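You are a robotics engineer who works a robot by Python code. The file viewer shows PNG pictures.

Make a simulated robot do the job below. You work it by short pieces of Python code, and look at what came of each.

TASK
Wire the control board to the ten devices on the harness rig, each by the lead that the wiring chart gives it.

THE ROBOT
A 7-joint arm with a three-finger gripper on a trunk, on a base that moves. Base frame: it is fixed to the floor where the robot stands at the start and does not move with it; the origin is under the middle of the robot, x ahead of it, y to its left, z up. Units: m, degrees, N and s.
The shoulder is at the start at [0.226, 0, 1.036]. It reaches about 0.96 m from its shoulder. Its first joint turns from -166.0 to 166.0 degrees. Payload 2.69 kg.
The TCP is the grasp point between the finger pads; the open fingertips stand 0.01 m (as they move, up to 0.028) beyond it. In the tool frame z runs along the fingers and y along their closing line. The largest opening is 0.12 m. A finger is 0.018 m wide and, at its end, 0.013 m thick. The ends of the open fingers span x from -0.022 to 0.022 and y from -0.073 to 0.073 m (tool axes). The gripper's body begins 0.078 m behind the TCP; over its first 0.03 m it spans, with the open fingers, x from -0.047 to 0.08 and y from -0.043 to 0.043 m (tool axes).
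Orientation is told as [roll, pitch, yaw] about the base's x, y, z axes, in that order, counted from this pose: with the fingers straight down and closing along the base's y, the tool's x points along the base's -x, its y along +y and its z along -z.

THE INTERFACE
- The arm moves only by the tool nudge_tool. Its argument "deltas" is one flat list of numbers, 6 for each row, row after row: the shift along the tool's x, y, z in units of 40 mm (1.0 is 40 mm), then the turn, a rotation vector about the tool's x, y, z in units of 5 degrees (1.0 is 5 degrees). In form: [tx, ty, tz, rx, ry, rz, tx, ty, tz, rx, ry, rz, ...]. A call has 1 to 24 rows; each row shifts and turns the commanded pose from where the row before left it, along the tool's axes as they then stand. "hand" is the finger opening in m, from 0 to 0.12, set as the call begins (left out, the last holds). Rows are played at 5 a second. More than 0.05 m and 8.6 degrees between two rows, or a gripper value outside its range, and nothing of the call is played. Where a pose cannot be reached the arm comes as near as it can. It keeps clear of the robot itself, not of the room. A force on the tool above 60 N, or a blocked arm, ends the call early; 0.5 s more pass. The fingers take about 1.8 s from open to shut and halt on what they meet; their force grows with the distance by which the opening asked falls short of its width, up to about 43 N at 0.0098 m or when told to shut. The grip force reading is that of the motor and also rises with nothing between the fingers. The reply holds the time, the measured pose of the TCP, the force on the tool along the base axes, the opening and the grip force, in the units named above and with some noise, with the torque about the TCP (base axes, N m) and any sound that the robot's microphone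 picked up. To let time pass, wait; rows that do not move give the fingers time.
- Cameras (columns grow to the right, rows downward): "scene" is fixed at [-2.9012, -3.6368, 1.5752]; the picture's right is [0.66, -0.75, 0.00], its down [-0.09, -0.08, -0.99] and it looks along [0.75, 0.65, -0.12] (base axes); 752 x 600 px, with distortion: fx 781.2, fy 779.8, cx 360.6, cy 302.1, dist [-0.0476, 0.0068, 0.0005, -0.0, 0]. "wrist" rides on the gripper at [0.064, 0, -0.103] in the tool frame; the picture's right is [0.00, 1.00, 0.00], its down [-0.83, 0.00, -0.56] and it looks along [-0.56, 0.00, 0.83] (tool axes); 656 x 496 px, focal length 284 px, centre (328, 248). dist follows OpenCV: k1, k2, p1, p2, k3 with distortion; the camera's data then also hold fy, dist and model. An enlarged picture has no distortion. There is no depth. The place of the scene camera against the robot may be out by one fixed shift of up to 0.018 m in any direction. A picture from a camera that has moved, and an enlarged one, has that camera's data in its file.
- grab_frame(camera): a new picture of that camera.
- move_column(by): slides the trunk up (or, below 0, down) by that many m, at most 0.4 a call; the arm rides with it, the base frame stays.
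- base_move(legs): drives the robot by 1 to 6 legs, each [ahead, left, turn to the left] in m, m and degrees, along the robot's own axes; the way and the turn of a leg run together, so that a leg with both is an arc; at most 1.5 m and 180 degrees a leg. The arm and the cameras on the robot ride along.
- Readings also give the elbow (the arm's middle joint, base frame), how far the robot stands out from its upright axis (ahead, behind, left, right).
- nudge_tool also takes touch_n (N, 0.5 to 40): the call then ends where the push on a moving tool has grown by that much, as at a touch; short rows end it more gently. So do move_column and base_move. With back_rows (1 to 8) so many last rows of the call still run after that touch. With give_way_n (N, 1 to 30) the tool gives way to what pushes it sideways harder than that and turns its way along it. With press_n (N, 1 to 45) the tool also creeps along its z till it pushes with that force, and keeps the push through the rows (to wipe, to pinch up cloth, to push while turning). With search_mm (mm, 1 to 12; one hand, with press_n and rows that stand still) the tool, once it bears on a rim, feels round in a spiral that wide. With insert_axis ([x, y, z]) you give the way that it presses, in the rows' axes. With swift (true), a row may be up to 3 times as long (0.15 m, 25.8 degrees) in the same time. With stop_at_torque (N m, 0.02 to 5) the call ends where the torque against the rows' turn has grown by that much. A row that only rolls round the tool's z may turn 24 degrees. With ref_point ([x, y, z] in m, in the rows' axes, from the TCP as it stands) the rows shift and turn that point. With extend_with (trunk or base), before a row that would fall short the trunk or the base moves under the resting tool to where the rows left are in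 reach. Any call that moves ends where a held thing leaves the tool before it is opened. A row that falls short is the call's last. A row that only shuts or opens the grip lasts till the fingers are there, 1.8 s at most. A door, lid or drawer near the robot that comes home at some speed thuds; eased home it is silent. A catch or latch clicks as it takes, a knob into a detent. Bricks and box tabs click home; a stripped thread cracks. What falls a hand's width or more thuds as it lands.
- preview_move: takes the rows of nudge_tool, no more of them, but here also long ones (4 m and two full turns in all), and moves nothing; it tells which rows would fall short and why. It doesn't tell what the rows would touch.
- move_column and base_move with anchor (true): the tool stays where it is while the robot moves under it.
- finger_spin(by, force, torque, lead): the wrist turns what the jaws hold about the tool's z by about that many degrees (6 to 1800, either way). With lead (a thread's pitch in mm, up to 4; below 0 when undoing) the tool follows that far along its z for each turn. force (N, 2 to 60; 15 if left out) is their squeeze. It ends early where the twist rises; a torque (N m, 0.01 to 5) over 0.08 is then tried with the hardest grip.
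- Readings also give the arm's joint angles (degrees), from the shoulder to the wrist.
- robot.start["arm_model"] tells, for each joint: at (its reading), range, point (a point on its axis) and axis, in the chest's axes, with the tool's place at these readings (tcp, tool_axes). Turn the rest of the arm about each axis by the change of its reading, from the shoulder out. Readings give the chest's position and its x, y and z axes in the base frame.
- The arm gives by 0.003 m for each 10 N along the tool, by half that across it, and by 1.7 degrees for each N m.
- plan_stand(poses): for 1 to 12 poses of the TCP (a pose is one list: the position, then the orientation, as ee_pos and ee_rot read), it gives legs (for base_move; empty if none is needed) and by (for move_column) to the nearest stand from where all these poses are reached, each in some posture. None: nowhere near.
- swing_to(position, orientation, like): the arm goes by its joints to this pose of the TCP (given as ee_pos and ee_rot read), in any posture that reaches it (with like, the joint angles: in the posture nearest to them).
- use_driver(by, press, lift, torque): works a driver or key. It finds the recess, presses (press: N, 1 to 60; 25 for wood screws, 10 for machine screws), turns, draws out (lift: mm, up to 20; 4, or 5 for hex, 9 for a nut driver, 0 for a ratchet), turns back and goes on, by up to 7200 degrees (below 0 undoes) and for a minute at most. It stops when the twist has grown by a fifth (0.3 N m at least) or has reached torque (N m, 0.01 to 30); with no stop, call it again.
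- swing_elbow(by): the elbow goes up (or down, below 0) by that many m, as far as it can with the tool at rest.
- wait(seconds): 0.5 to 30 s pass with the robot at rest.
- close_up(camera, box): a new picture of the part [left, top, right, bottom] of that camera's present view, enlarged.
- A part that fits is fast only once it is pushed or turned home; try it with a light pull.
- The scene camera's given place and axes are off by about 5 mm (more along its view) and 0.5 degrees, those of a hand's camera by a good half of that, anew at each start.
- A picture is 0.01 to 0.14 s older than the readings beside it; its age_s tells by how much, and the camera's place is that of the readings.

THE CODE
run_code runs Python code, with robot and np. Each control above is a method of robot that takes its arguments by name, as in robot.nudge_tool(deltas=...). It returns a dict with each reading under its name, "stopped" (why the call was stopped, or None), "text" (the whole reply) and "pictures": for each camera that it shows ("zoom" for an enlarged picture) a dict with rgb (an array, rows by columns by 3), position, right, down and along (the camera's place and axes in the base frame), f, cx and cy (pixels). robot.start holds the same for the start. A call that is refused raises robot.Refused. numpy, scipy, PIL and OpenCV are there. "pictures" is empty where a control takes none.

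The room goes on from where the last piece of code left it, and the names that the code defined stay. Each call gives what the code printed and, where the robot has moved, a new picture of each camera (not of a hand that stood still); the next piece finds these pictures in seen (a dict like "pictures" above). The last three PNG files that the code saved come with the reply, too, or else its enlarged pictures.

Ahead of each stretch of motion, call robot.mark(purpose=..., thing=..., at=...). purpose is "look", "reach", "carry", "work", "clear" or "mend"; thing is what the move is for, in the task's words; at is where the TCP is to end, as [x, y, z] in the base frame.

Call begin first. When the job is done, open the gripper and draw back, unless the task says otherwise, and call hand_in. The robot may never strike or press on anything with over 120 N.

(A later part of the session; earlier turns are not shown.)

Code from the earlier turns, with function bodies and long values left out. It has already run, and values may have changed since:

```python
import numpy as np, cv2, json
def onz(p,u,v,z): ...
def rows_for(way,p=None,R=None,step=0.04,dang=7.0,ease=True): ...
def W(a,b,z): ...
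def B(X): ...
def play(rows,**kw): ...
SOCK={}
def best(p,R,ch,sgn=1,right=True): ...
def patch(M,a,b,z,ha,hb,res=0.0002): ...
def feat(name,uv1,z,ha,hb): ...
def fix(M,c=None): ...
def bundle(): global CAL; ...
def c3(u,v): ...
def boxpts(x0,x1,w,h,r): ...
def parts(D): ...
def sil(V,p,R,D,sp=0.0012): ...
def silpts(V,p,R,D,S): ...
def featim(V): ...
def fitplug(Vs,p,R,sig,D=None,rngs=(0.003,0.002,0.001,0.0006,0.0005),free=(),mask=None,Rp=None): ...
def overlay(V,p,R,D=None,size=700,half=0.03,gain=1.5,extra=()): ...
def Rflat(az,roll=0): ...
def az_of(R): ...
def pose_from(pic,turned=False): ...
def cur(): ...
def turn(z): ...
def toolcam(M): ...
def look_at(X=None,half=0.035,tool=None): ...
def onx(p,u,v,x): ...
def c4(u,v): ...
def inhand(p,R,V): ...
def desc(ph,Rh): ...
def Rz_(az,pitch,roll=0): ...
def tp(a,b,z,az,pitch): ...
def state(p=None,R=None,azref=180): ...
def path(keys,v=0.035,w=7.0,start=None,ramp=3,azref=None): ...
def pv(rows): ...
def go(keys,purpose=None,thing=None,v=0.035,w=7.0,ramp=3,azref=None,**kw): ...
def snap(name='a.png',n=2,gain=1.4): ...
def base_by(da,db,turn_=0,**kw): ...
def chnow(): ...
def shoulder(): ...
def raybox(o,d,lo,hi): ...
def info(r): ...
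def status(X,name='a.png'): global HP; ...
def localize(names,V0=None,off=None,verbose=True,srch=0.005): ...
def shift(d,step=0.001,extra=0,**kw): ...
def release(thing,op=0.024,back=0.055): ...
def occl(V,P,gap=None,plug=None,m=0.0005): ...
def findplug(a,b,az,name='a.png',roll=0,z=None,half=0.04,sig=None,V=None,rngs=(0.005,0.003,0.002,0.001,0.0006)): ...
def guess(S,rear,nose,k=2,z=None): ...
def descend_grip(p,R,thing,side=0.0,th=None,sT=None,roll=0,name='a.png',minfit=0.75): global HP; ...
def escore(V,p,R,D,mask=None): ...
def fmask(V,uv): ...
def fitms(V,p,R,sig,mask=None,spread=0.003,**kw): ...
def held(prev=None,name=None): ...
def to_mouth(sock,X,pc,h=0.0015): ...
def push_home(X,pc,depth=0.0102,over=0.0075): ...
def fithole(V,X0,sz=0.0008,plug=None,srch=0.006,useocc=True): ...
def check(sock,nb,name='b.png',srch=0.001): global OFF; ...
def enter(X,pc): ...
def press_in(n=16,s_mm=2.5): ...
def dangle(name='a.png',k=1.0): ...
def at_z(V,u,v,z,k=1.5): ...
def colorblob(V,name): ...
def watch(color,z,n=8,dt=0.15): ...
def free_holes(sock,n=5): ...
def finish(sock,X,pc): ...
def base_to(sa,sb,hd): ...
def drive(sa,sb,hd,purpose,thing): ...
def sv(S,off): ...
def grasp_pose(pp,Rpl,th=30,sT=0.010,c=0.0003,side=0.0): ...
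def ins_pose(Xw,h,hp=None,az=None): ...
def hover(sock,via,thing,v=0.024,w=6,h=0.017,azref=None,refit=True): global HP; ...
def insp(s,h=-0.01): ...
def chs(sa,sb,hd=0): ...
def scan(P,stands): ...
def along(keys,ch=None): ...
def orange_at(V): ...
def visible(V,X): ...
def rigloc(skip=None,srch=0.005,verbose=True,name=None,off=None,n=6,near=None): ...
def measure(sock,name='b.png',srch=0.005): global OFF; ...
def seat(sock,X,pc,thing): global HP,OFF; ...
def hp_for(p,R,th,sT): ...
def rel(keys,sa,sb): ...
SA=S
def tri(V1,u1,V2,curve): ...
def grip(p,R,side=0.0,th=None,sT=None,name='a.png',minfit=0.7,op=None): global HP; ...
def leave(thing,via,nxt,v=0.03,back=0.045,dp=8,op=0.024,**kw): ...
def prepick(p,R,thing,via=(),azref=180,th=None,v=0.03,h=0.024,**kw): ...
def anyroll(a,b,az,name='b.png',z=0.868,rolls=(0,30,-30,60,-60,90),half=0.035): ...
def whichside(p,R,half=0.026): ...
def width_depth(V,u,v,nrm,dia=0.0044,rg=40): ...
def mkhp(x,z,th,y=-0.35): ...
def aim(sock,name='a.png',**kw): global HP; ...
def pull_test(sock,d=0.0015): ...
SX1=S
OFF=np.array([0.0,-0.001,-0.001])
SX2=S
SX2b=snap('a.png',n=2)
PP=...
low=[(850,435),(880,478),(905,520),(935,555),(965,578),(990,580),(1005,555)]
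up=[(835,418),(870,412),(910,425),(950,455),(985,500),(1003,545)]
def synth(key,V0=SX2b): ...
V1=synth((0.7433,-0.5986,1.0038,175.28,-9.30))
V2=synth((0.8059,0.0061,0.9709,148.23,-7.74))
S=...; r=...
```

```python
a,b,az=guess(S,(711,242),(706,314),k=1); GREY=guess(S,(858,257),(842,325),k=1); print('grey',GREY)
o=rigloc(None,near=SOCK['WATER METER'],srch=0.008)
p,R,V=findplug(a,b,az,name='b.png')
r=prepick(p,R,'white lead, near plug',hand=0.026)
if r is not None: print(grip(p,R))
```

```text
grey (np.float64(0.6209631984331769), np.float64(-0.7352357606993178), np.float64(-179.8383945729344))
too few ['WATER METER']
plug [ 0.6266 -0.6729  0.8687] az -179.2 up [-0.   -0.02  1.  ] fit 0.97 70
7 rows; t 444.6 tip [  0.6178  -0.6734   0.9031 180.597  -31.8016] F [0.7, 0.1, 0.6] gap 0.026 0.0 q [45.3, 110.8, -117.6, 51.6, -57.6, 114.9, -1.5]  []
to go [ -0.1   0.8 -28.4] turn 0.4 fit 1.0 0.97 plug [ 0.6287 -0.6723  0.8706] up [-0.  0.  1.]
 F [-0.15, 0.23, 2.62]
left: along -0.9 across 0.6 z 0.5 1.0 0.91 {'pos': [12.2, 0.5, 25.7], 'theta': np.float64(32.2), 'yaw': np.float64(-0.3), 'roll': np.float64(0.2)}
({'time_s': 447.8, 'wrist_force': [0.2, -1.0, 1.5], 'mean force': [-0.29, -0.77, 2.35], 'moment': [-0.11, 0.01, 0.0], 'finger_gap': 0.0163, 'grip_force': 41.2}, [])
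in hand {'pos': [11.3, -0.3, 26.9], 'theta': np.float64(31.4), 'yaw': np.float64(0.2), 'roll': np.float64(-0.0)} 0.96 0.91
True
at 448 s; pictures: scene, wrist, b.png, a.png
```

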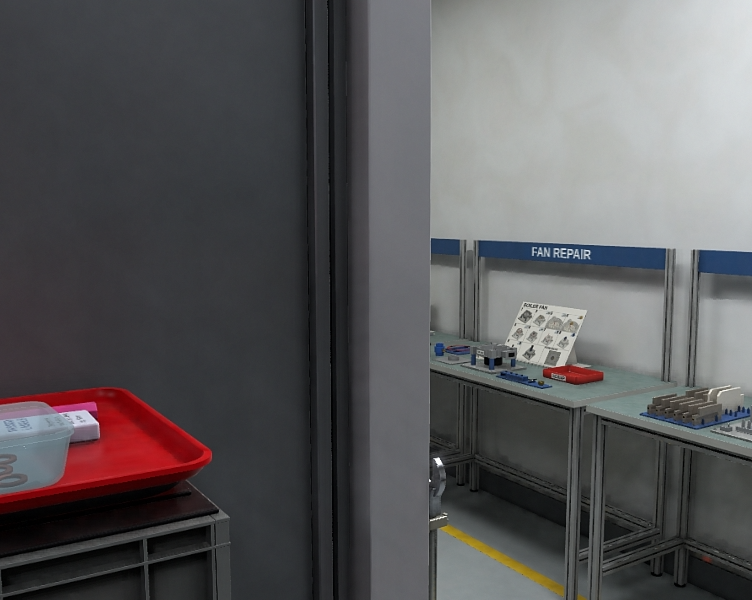

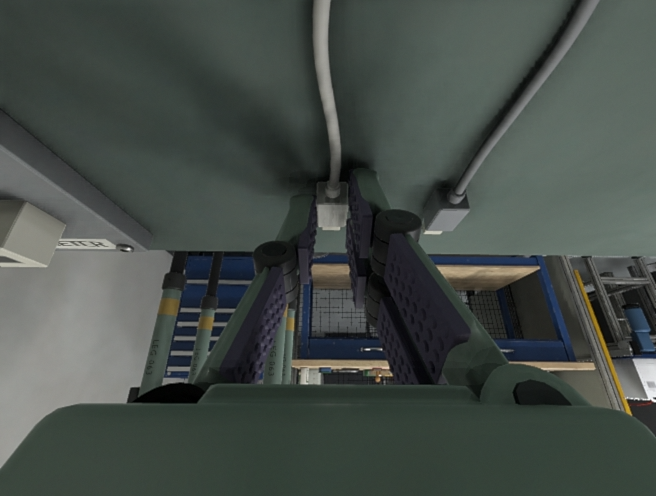

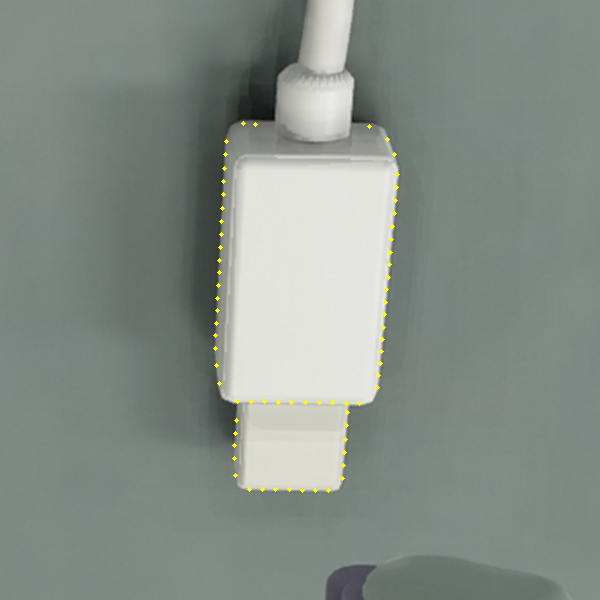

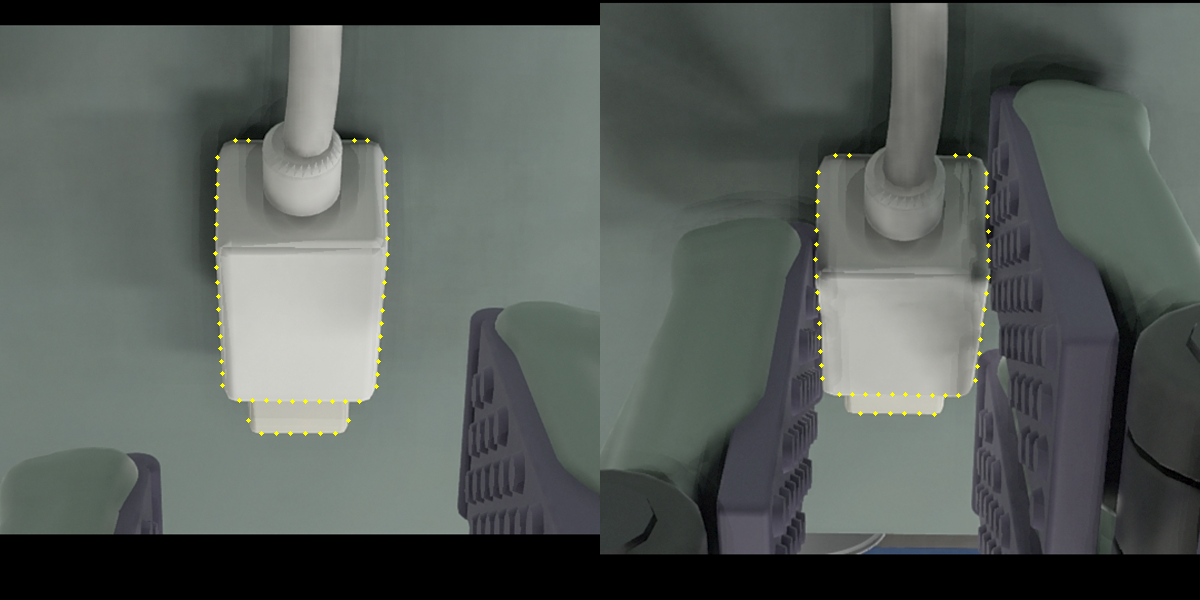

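```python
print('white far',guess(SA,(630,248),(612,222),k=1),'chart corner',B(onz(SA,637,345,0.862)).round(3))
K=[(0.627,-0.674,0.92,181,-22),(0.685,-0.68,1.04,180,22),(0.75,-0.685,1.17,178,50),(0.73,-0.675,1.265,178,57),(0.62,-0.635,1.275,180,56),(0.54,-0.615,1.245,180,54)]
K2=[(0.543,-0.612,1.215,180,54),(0.575,-0.598,1.17,180,54),(0.605,-0.54,1.11,180,55),(0.628,-0.44,1.04,180,56),(0.665,-0.33,0.99,181,58),(0.713,-0.311,0.91,181,59)]
print(pv(path(K+K2,0.026,6,azref=180)[0]))
r=go(K,'carry','white lead to X6',v=0.026,w=6,azref=180)
if r is not None: S=snap('a.png',n=2); V=dangle('b.png')
```

```text
white far (np.float64(1.021175556529982), np.float64(-0.6733968040995781), np.float64(1.5795065205942838)) chart corner [ 0.938 -0.634  0.862]
every row is in reach
29 rows; t 454.7 tip [  0.5408  -0.6129   1.2415 179.6022  53.7424] F [0.3, 0.4, -0.1] gap 0.016 42.3 q [99.3, 105.2, -36.1, 113.3, -76.1, 82.0, 29.5]  []
at 458 s; pictures: scene, wrist, a.png, b.png
```

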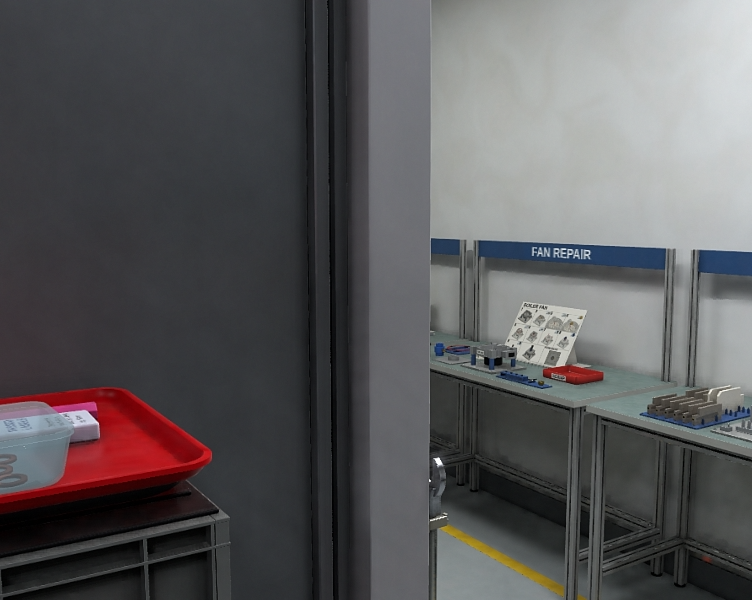

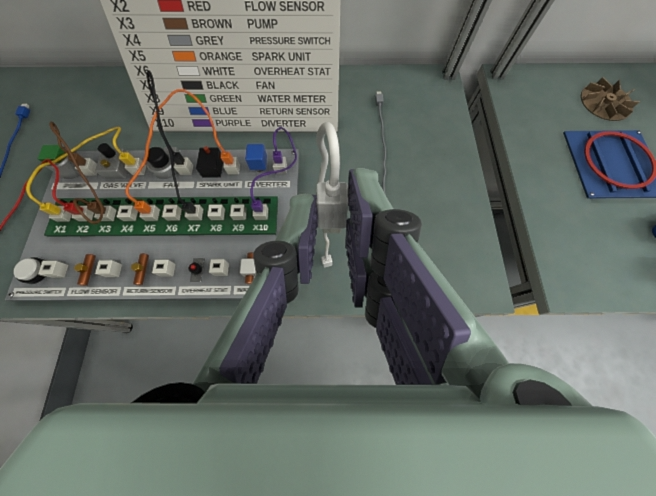

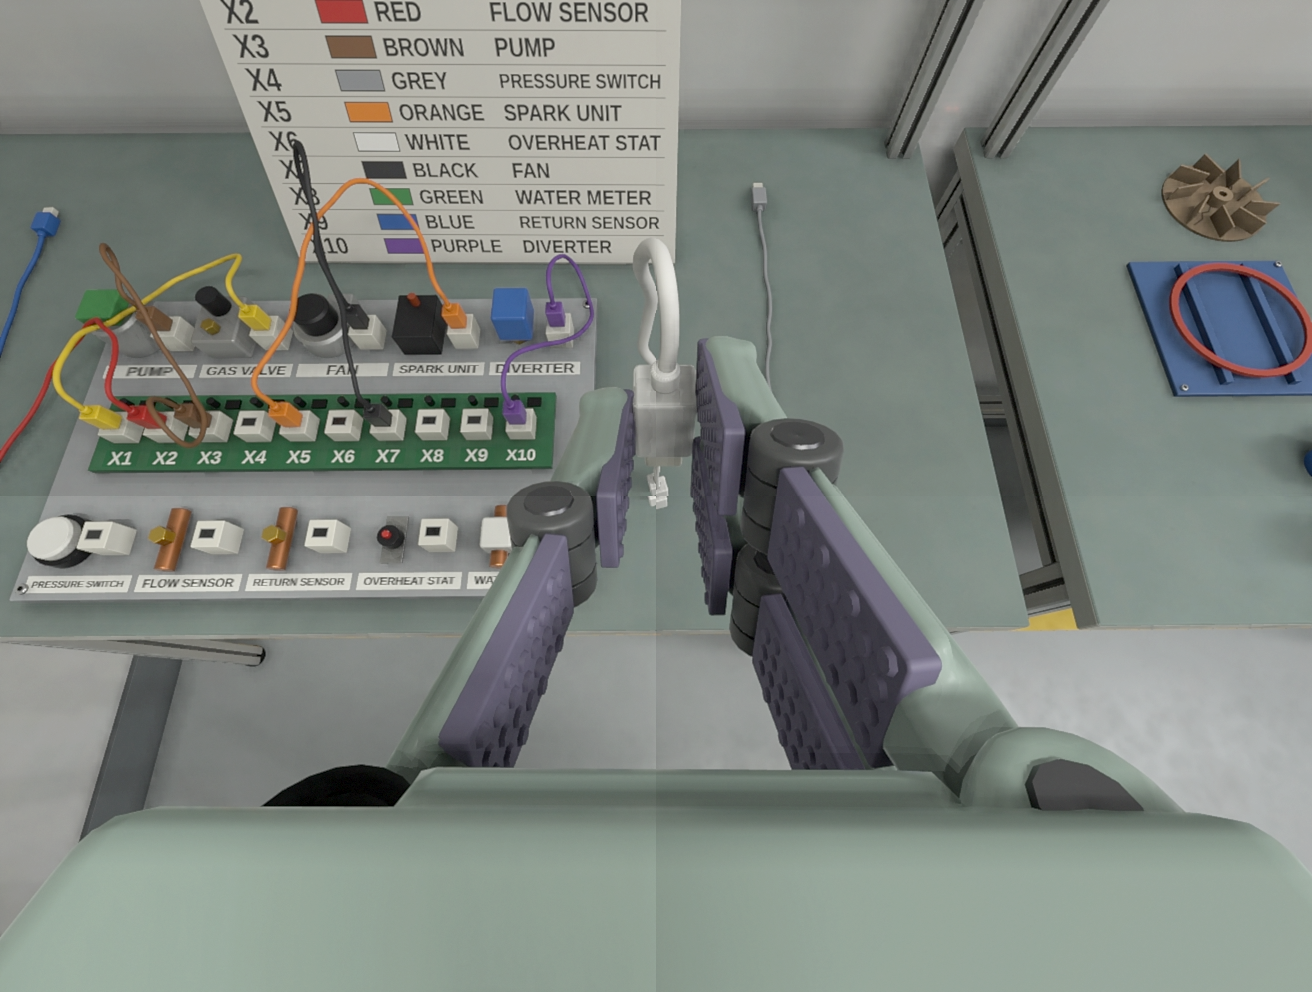

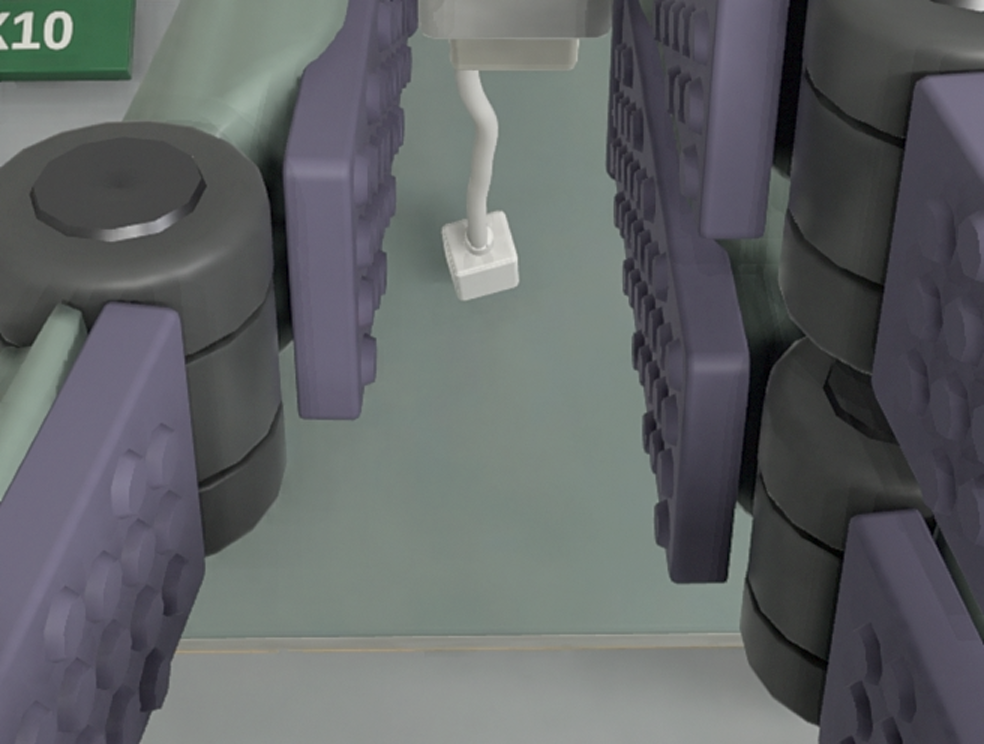

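```python
print(at_z(V,484,280,0.90))
o=rigloc(None,near=SOCK['X6'],srch=0.008)
OFF=np.array([o[0],o[1],-0.001]) if o is not None else OFF
K2=[(0.53,-0.618,1.213,180,54),(0.557,-0.603,1.17,180,54),(0.59,-0.54,1.11,180,55),(0.618,-0.44,1.04,180,56),(0.66,-0.33,0.985,181,58)]
r=hover('X6',K2,'white lead to X6',v=0.02)
if r is not None:
    S=snap('a.png',n=2)
    X,pc=measure('X6',srch=0.006)
```

```text
[ 0.6177 -0.6109  0.9   ]
offset mm [ 0.  -6.2 -1. ] sd/0.1mm [0.22 0.15 0.33] [('X6', 0.92, 0.08), ('X5', 1.0, 0.72), ('X7', 0.93, 0.87), ('X4', 0.97, 0.46), ('X8', 0.92, 0.11), ('RETURN SENSOR', 1.0, 0.33)]
in hand {'pos': [10.5, -0.3, 29.1], 'theta': np.float64(26.4), 'yaw': np.float64(0.5), 'roll': np.float64(0.6)} 0.84 0.85
28 rows; t 465.9 tip [  0.7134  -0.3162   0.941  180.8822  63.5968] F [-0.5, 0.2, 0.3] gap 0.016 43.1 q [50.6, 104.2, -92.3, 131.8, -146.2, 75.5, 95.5]  []
offset mm [-0.2 -3.9 -2.3] sd/0.1mm [0.07 0.06 0.09] [('X4', 0.99, 0.45), ('X8', 1.0, 0.4), ('FAN', 0.7, 0.71), ('X3', 0.79, 0.85), ('X9', 1.0, 0.48), ('GAS VALVE', 1.0, 0.48)]
in hand {'pos': [10.5, -0.3, 28.7], 'theta': np.float64(27.0), 'yaw': np.float64(0.0), 'roll': np.float64(1.9)} 0.76 | hole [ 0.7196 -0.3145  0.8987] vs map [-0.1 -3.5 -2.3] fit 0.92 | nose-hole mm [-0.7 -1.3 18. ] axis [ 0.01   0.001 -1.   ]
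at 466 s; pictures: scene, wrist, a.png, b.png
```

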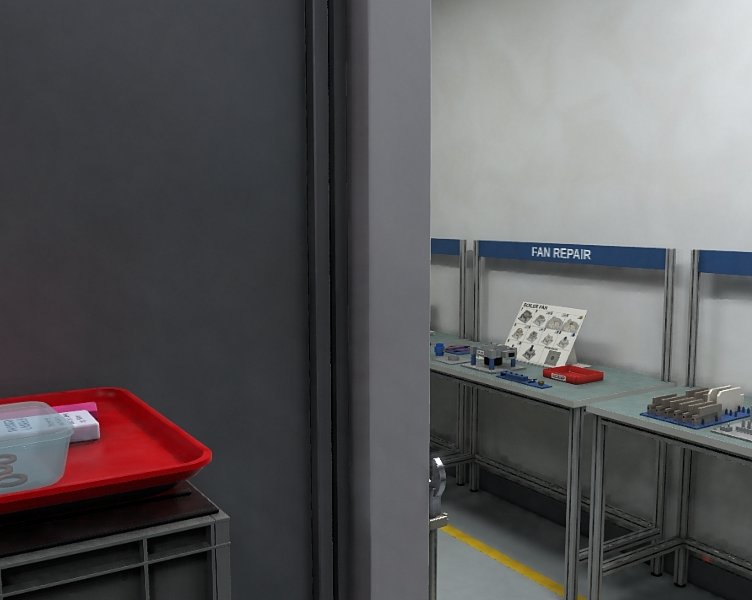

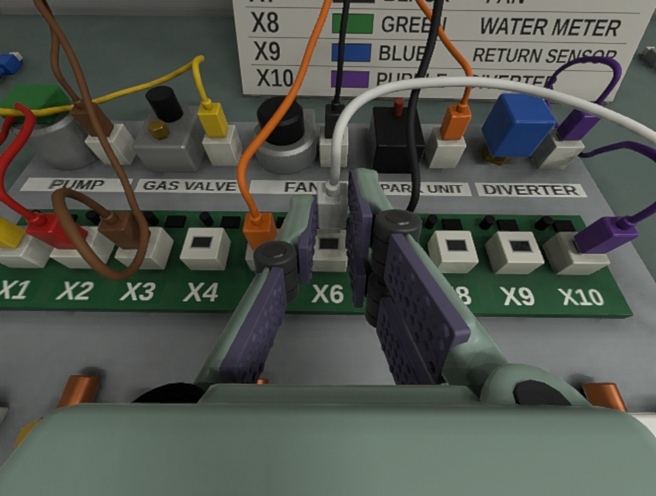

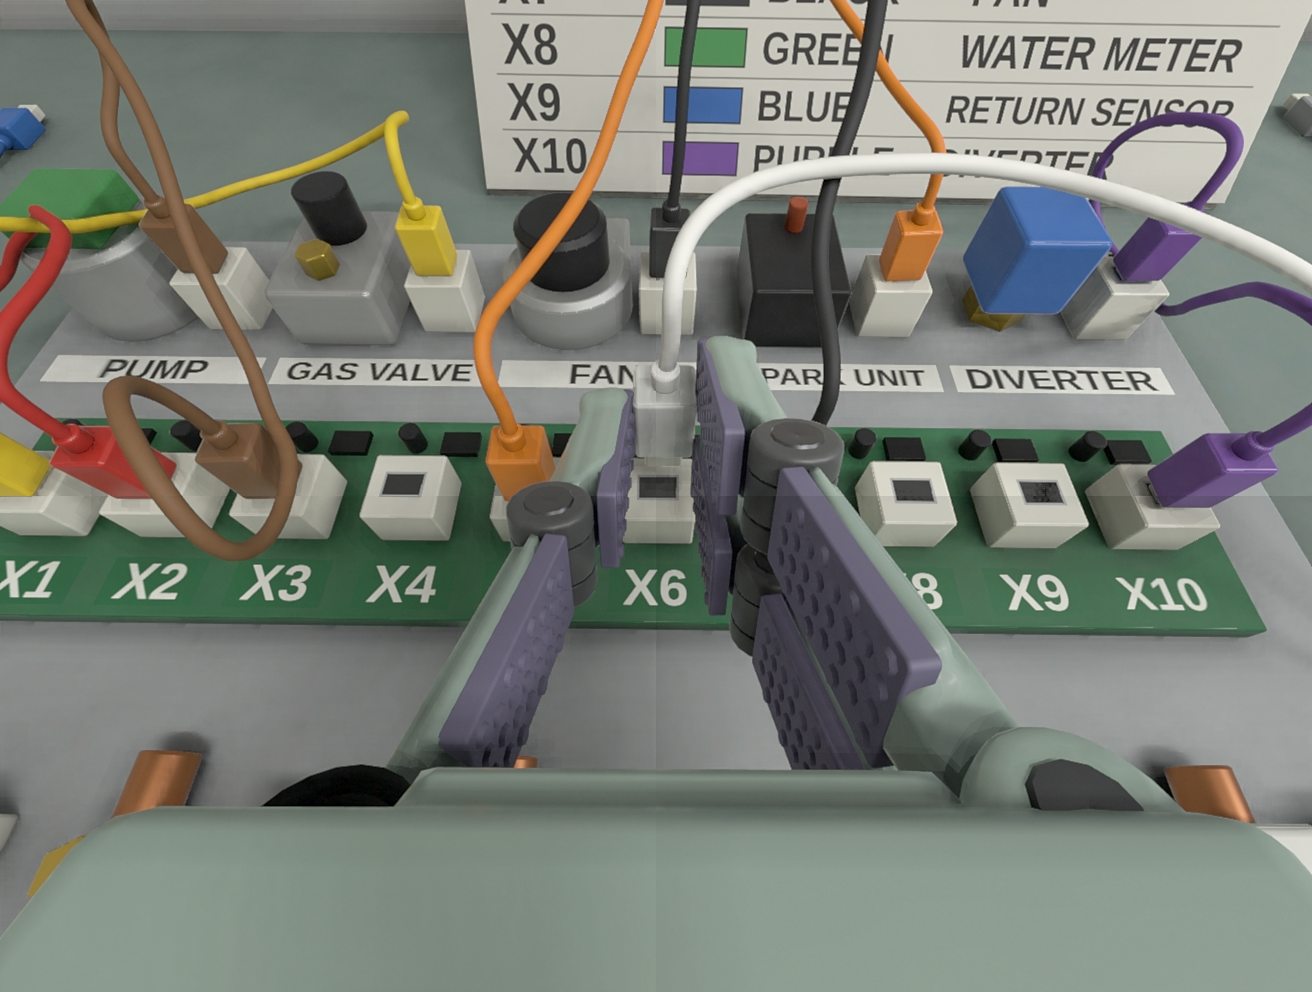

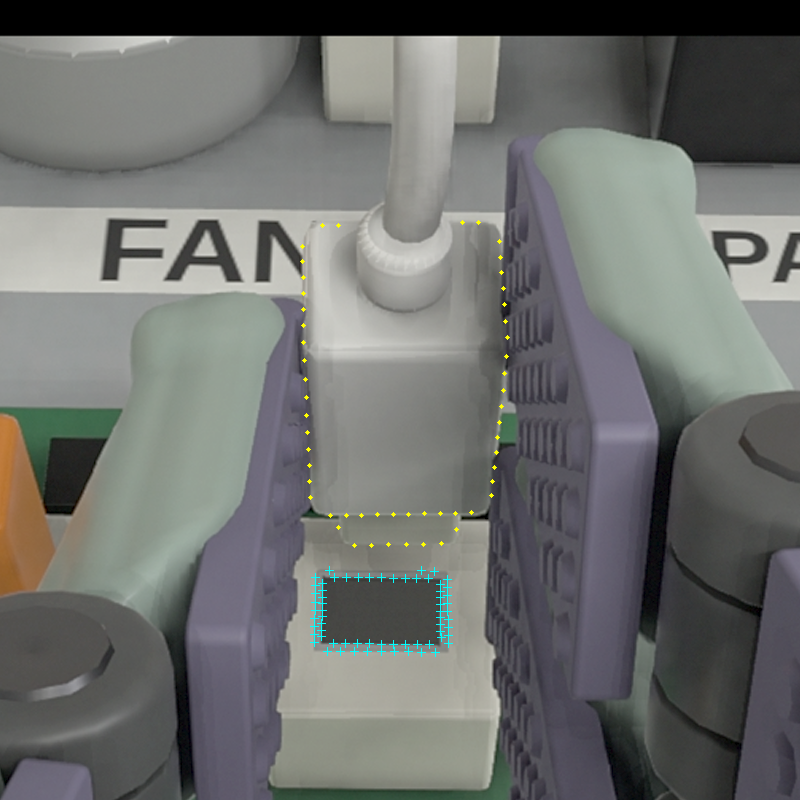

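```python
SX6=S
print(seat('X6',X,pc,'white lead into X6'))
```

```text
offset mm [ 0.2 -3.5 -2.2] sd/0.1mm [0.07 0.06 0.08] [('X4', 1.0, 0.26), ('X8', 1.0, 0.31), ('FAN', 0.78, 0.54), ('X3', 0.79, 0.61), ('X9', 1.0, 0.33), ('GAS VALVE', 1.0, 0.42)]
in hand {'pos': [10.7, -0.2, 28.6], 'theta': np.float64(26.8), 'yaw': np.float64(0.1), 'roll': np.float64(1.5)} 0.84 | hole [ 0.7199 -0.3142  0.8988] vs map [ 0.2 -3.2 -2.2] fit 0.62 | nose-hole mm [ 0.3 -1.1  5.4] axis [-0.004 -0.003 -1.   ]
mouth F [-2.6, -0.6, -0.2] 
({'time_s': 473.2, 'wrist_force': [-2.1, 1.6, 2.1], 'mean force': [-1.6, 0.54, 8.36], 'moment': [0.0, -0.02, 0.0], 'finger_gap': 0.016, 'grip_force': 43.0, 'stopped': 'stopped in row 3: it sank and bears again, or is held from two sides; the commanded pose is now the measured one'}, ['the tool went since the first touch: [-0.0027, 0.0011, -0.0088]', 'heard: snap', 'stopped in row 3: it sank and bears again, or is held from two sides; the commanded pose is now the measured one']) moved [ -3.3   0.6 -12.1]
pull: force [-1.42, 2.27, -1.58] gap 0.016 []
SEATED X6
True
at 474 s; pictures: scene, wrist, b.png, c.png
```

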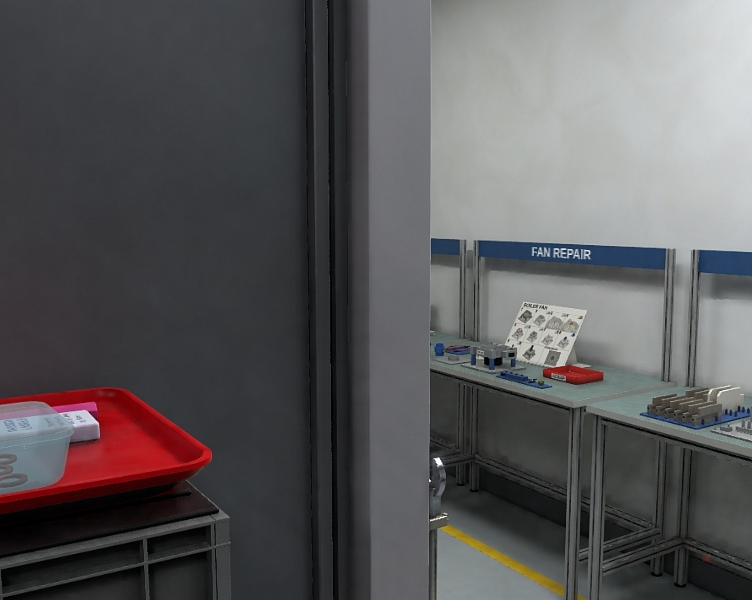

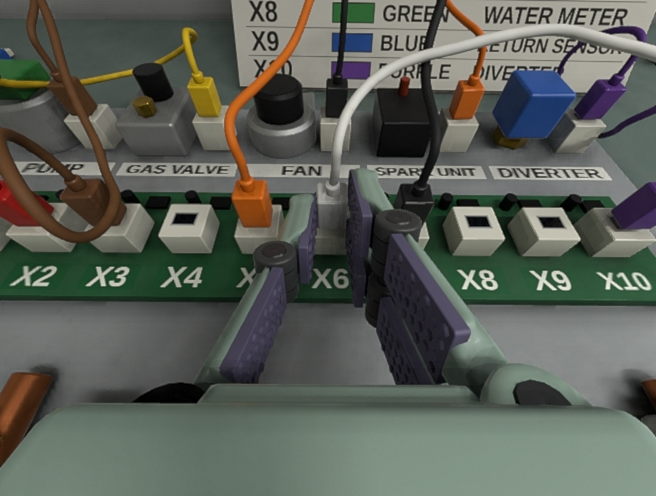

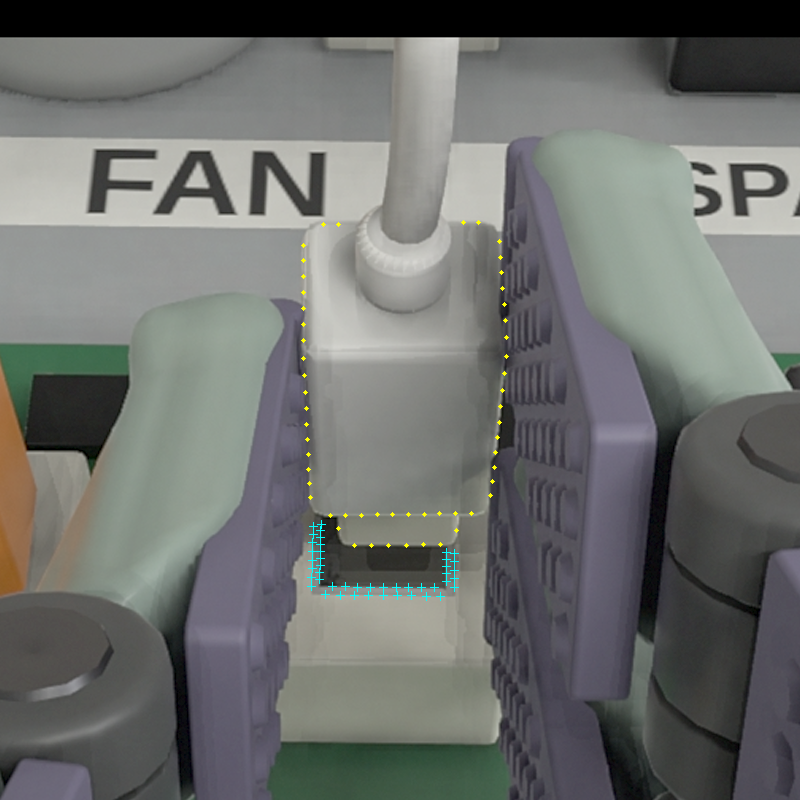

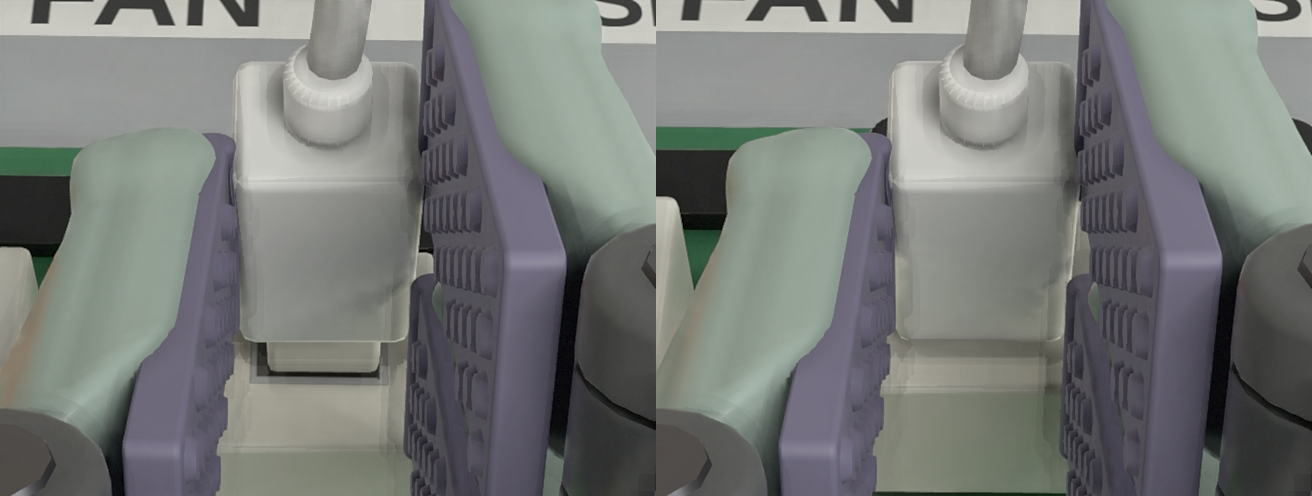

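```python
def pull_test(sock,d=0.0015,need=2.5):
    for i in range(3):
        p,R=cur(); r=play(np.vstack([rows_for([(p+[0,0,0.0016 if i==0 else 0.001],R,0.001)],p,R),np.zeros((3,6))])); F=r.get('mean force')
        print('pull: force',F,'gap',r['finger_gap'],[l for l in r['text'].split('\n') if 'heard' in l])
        if F[2]<-need: break
    return F[2]
r=shift([0,0,0.001],0.001,extra=3)
if r['mean force'][2]<-2.5:
    K=[(0.63,-0.36,1.0,180,42),(0.61,-0.55,1.04,180,15),(0.612,-0.725,0.985,180,-8)]
    r=leave('white lead',K,'grey lead, near plug',back=0.04,op=0.023)
    if r is not None: S=snap('a.png',n=2)
```

```text
({'time_s': 475.1, 'wrist_force': [-3.1, 2.1, -3.0], 'mean force': [-3.38, 0.99, -2.89], 'moment': [0.08, 0.17, -0.01], 'finger_gap': 0.016, 'grip_force': 43.1}, [])
20 rows; t 481.3 tip [  0.6127  -0.7264   0.9864 180.2897  -8.0351] F [0.0, -0.4, 0.7] gap 0.023 0.1 q [67.2, 109.1, -83.8, 67.9, -73.6, 110.5, 3.8]  []
at 481 s; pictures: scene, wrist, a.png
```

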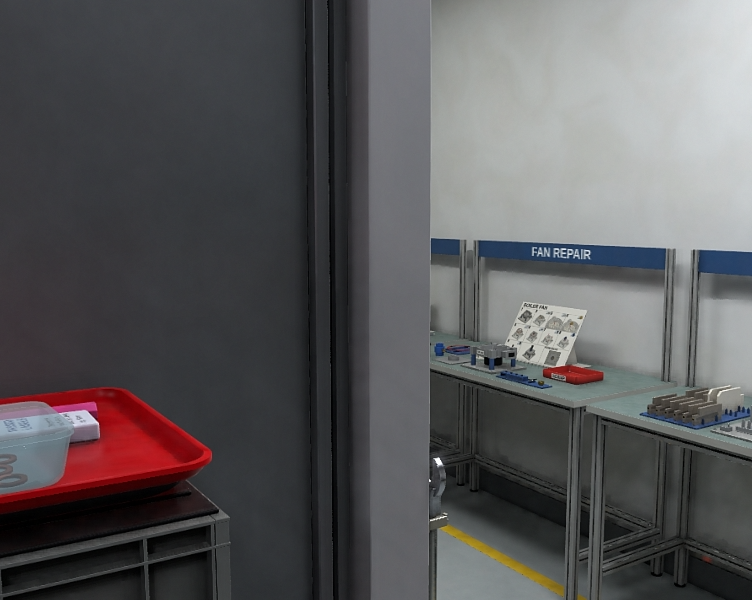

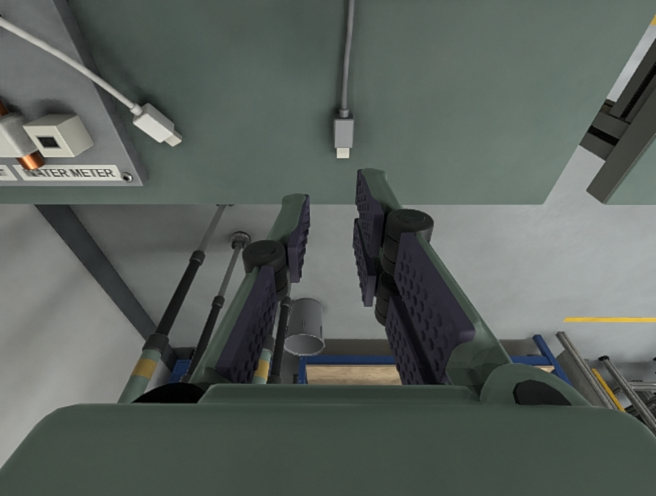

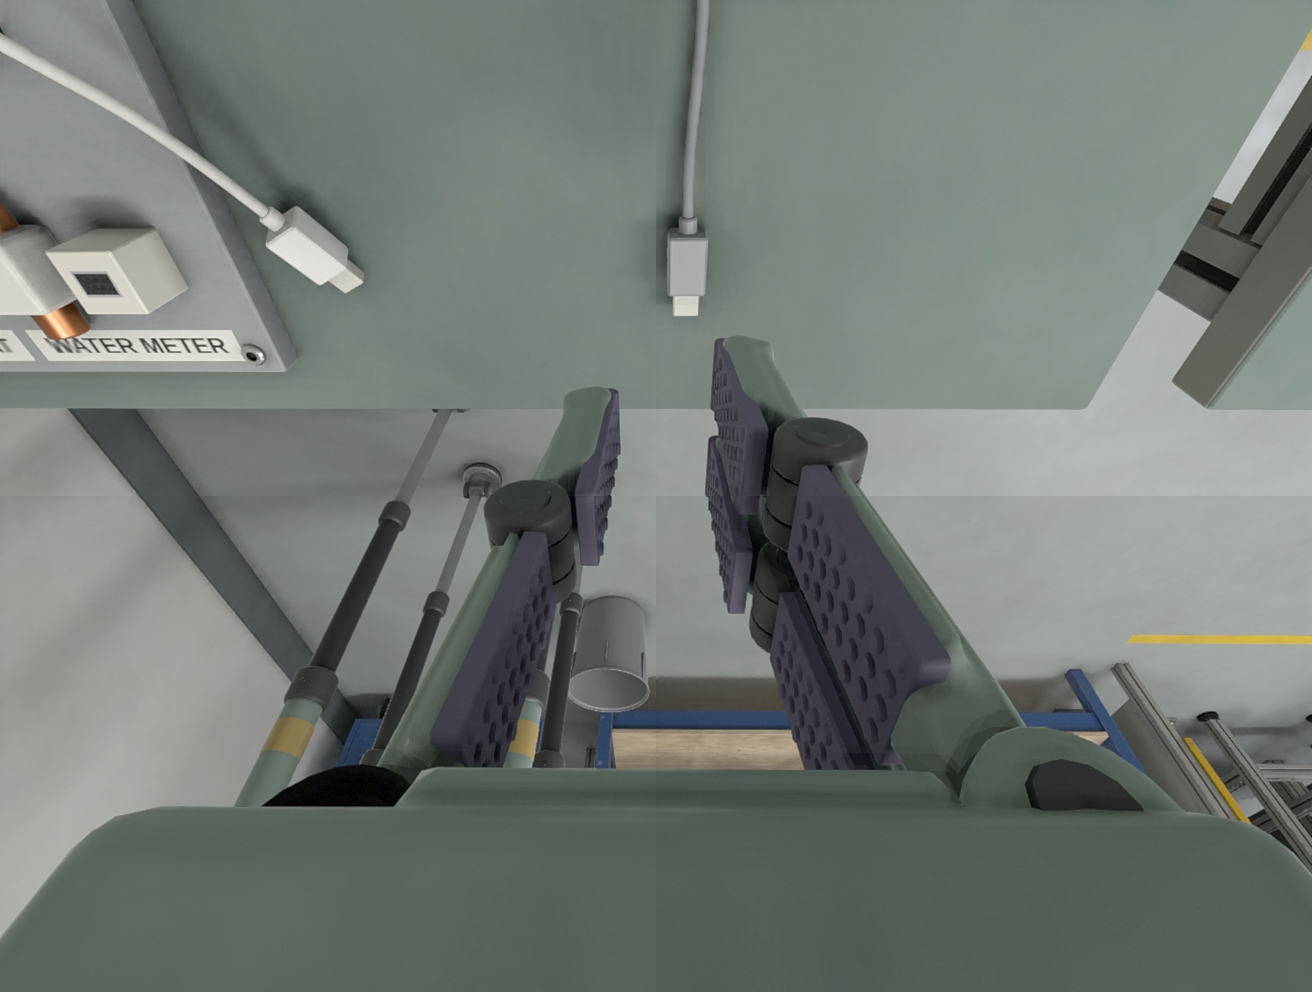

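```python
WH=anyroll(*guess(S,(284,228),(355,285),k=1,z=0.87),name='c.png',z=0.87)
a,b,az=guess(S,(688,238),(686,310),k=1)
p,R,V=findplug(a,b,az,name='b.png')
r=prepick(p,R,'grey lead, near plug',hand=0.0262)
if r is not None: print(grip(p,R))
```

```text
plug [ 0.6268 -0.5771  0.8737] az -138.1 slope -2.7 roll 102.6 0.89 0.91
plug [ 0.6234 -0.7362  0.8674] az -179.0 up [-0.   -0.02  1.  ] fit 0.91 70
6 rows; t 483.0 tip [  0.6113  -0.734    0.8981 180.863  -31.9576] F [-0.2, -0.2, 0.3] gap 0.026 0.0 q [44.3, 108.8, -123.9, 40.9, -58.9, 115.4, -13.0]  []
to go [  1.9  -0.2 -24.4] turn 0.2 fit 0.98 0.88 plug [ 0.6242 -0.7341  0.8696] up [-0.  0.  1.]
 F [0.47, 0.34, 0.01]
left: along 2.2 across -1.3 z -1.8 0.93 0.63 {'pos': [10.5, -0.9, 29.5], 'theta': np.float64(31.6), 'yaw': np.float64(3.4), 'roll': np.float64(-0.3)}
NOT GRIPPED
False
at 485 s; pictures: scene, wrist, c.png, b.png, a.png
```

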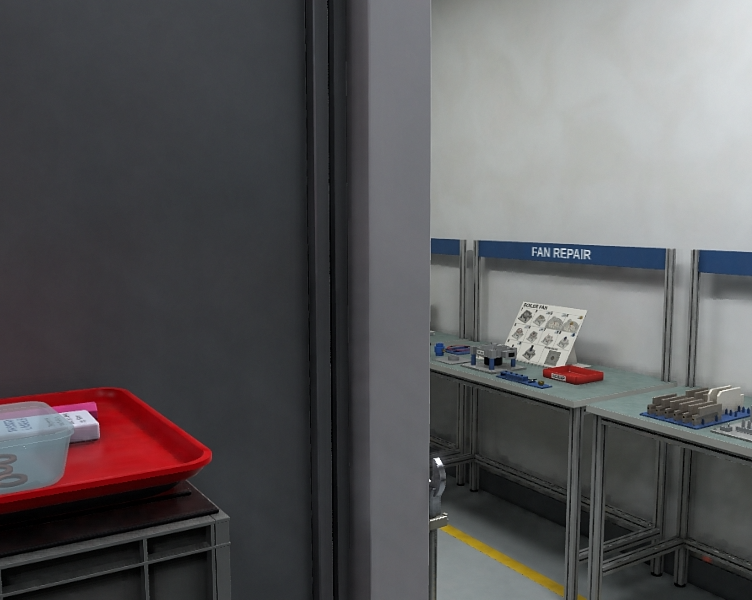

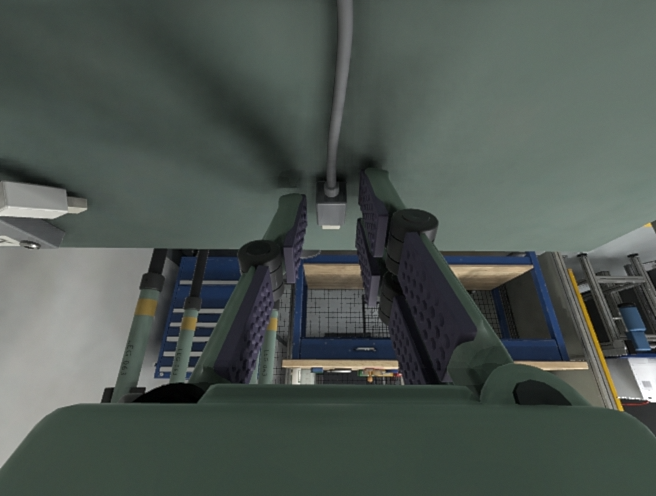

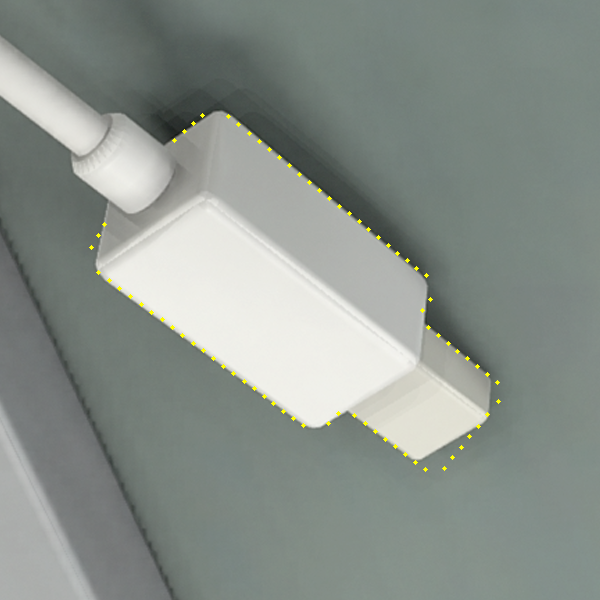

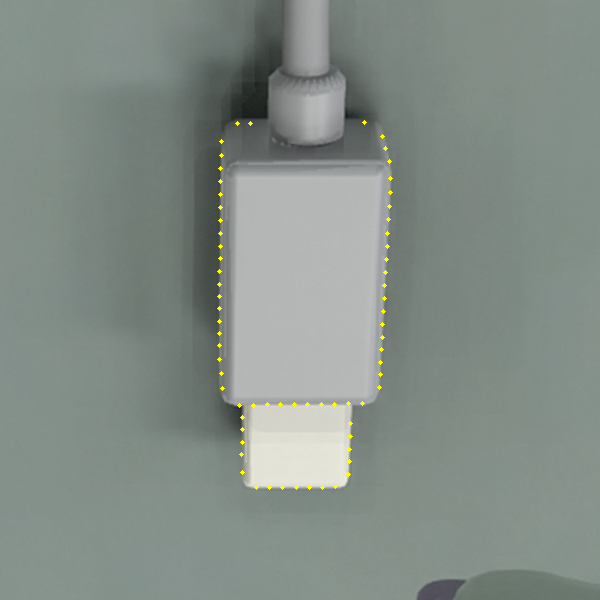

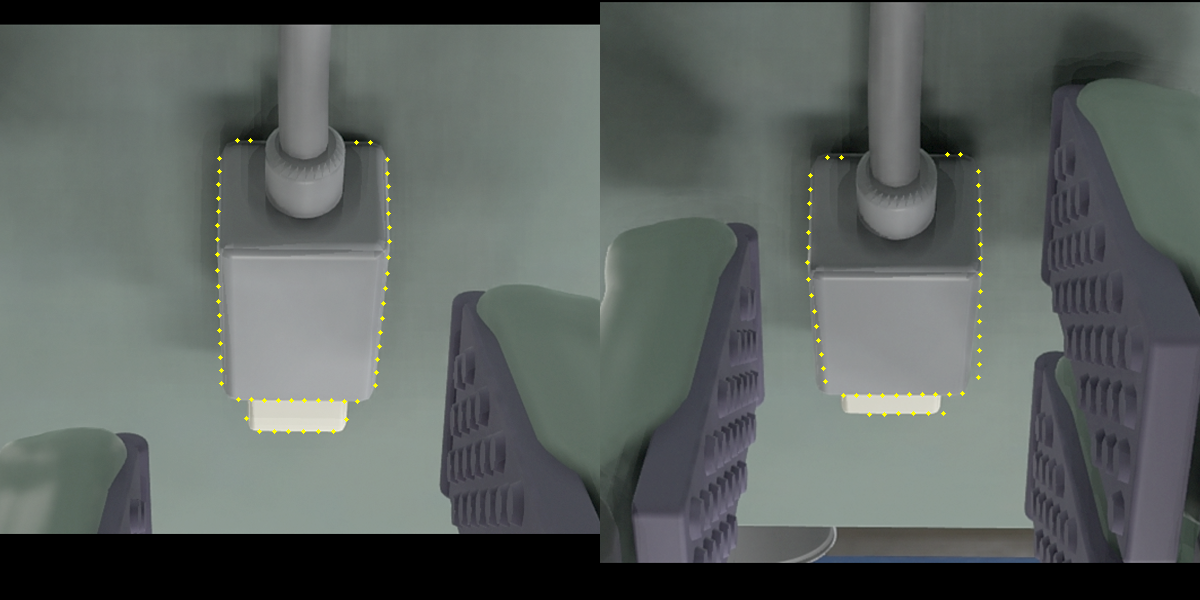

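```python
pc,Rc=cur(); d=Rflat(181)[:,0]*0.0012+[0,0,-0.0014]
r=play(np.vstack([rows_for([(pc+d,Rc,0.0012)],pc,Rc),np.zeros((2,6))])); print(r.get('mean force'))
r=play(np.zeros((1,6)),hand=0.004); print(info(r))
HP=mkhp(11.2,28,31.5); HP=held(name='a.png')
```

```text
[0.18, -0.23, 1.05]
({'time_s': 486.8, 'wrist_force': [-0.9, -1.2, 1.5], 'mean force': [-0.06, -0.71, 1.86], 'moment': [-0.04, 0.01, -0.01], 'finger_gap': 0.0162, 'grip_force': 43.1}, [])
in hand {'pos': [9.3, -0.3, 28.2], 'theta': np.float64(31.4), 'yaw': np.float64(0.3), 'roll': np.float64(0.5)} 0.86 0.84
at 487 s; pictures: scene, wrist, a.png
```

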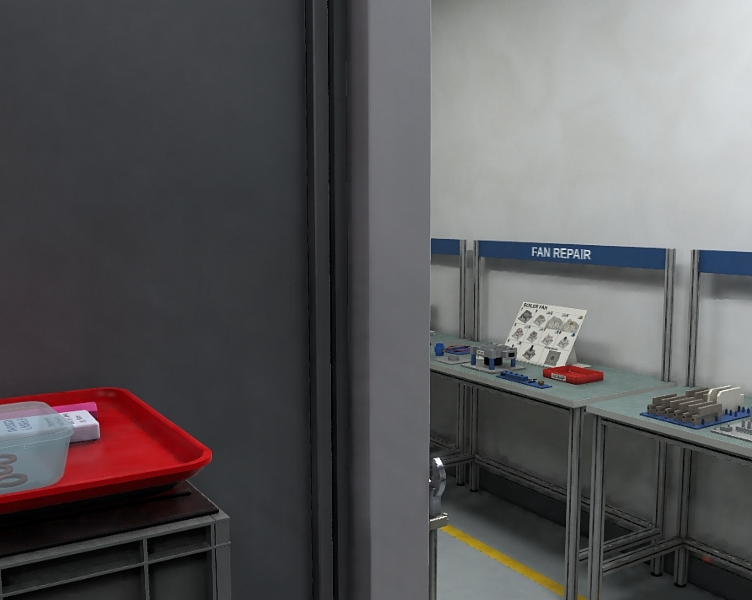

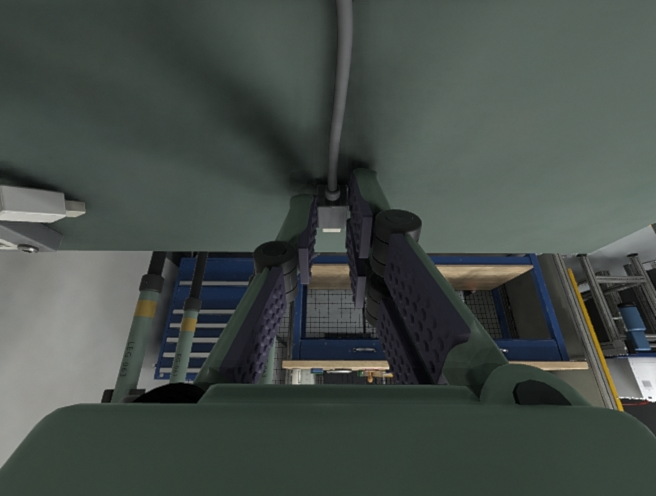

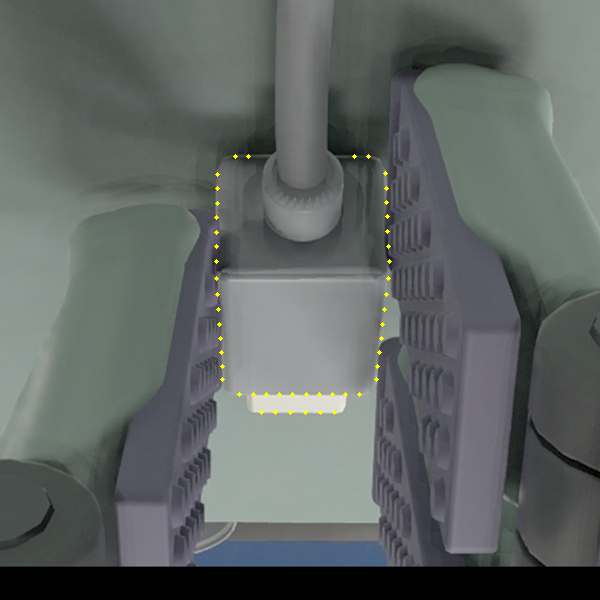

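```python
HPS=mkhp(11.5,27,37)
def sidep(s,h,az=270): return ins_pose(W(*(SOCK[s]+OFF)),h,HPS,az)
PP={'lay':tp(0.52,0.0,1.22,180,54),'X4':insp('X4',-0.012),'pickG':tp(0.59,0.0,0.875,150,-37),'pickR':tp(0.645,0.06,0.875,170,-37),'PR':sidep('PRESSURE SWITCH',-0.012),'FL':sidep('FLOW SENSOR',-0.012),'FLh':sidep('FLOW SENSOR',0.03),'PRf':insp('PRESSURE SWITCH',-0.012),'FLf':insp('FLOW SENSOR',-0.012)}
for st in [(0.13,0.05,0),(0.13,-0.03,0),(0.1,0.0,0),(0.16,0.0,0)]:
    ch=chs(*st); print(st,[(k,round(float(best(*v,ch)[0]))) for k,v in PP.items()])
K=[(0.622,-0.735,0.92,181,-22),(0.69,-0.735,1.04,180,22),(0.78,-0.735,1.17,178,50),(0.78,-0.72,1.265,178,57),(0.64,-0.60,1.32,180,60),(0.54,-0.44,1.325,180,60)]
along(K); print(pv(path(K,0.026,6,azref=180)[0]))
```

```text
(0.13, 0.05, 0) [('lay', 9), ('X4', 34), ('pickG', 9), ('pickR', 4), ('PR', 21), ('FL', 10), ('FLh', 7), ('PRf', 6), ('FLf', 18)]
(0.13, -0.03, 0) [('lay', 5), ('X4', 25), ('pickG', 12), ('pickR', 6), ('PR', 26), ('FL', 19), ('FLh', 16), ('PRf', -1), ('FLf', 8)]
(0.1, 0.0, 0) [('lay', 7), ('X4', 33), ('pickG', 9), ('pickR', 2), ('PR', 23), ('FL', 14), ('FLh', 11), ('PRf', 6), ('FLf', 15)]
(0.16, 0.0, 0) [('lay', 6), ('X4', 23), ('pickG', 12), ('pickR', 7), ('PR', 24), ('FL', 16), ('FLh', 14), ('PRf', -99), ('FLf', 7)]
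(0.622, -0.735, 0.92, 181, -22) 2 [54, 109, -105, 52, -68, 113, -6]
(0.69, -0.735, 1.04, 180, 22) 15 [71, 98, -61, 76, -92, 98, 7]
(0.78, -0.735, 1.17, 178, 50) 23 [58, 90, -34, 73, -118, 92, 3]
(0.78, -0.72, 1.265, 178, 57) 18 [49, 94, -20, 68, -129, 97, -1]
(0.64, -0.6, 1.32, 180, 60) 12 [64, 100, -25, 96, -107, 103, 25]
(0.54, -0.44, 1.325, 180, 60) 2 [60, 111, -22, 113, -96, 112, 53]
every row is in reach
at 487 s; pictures: scene, wrist
```

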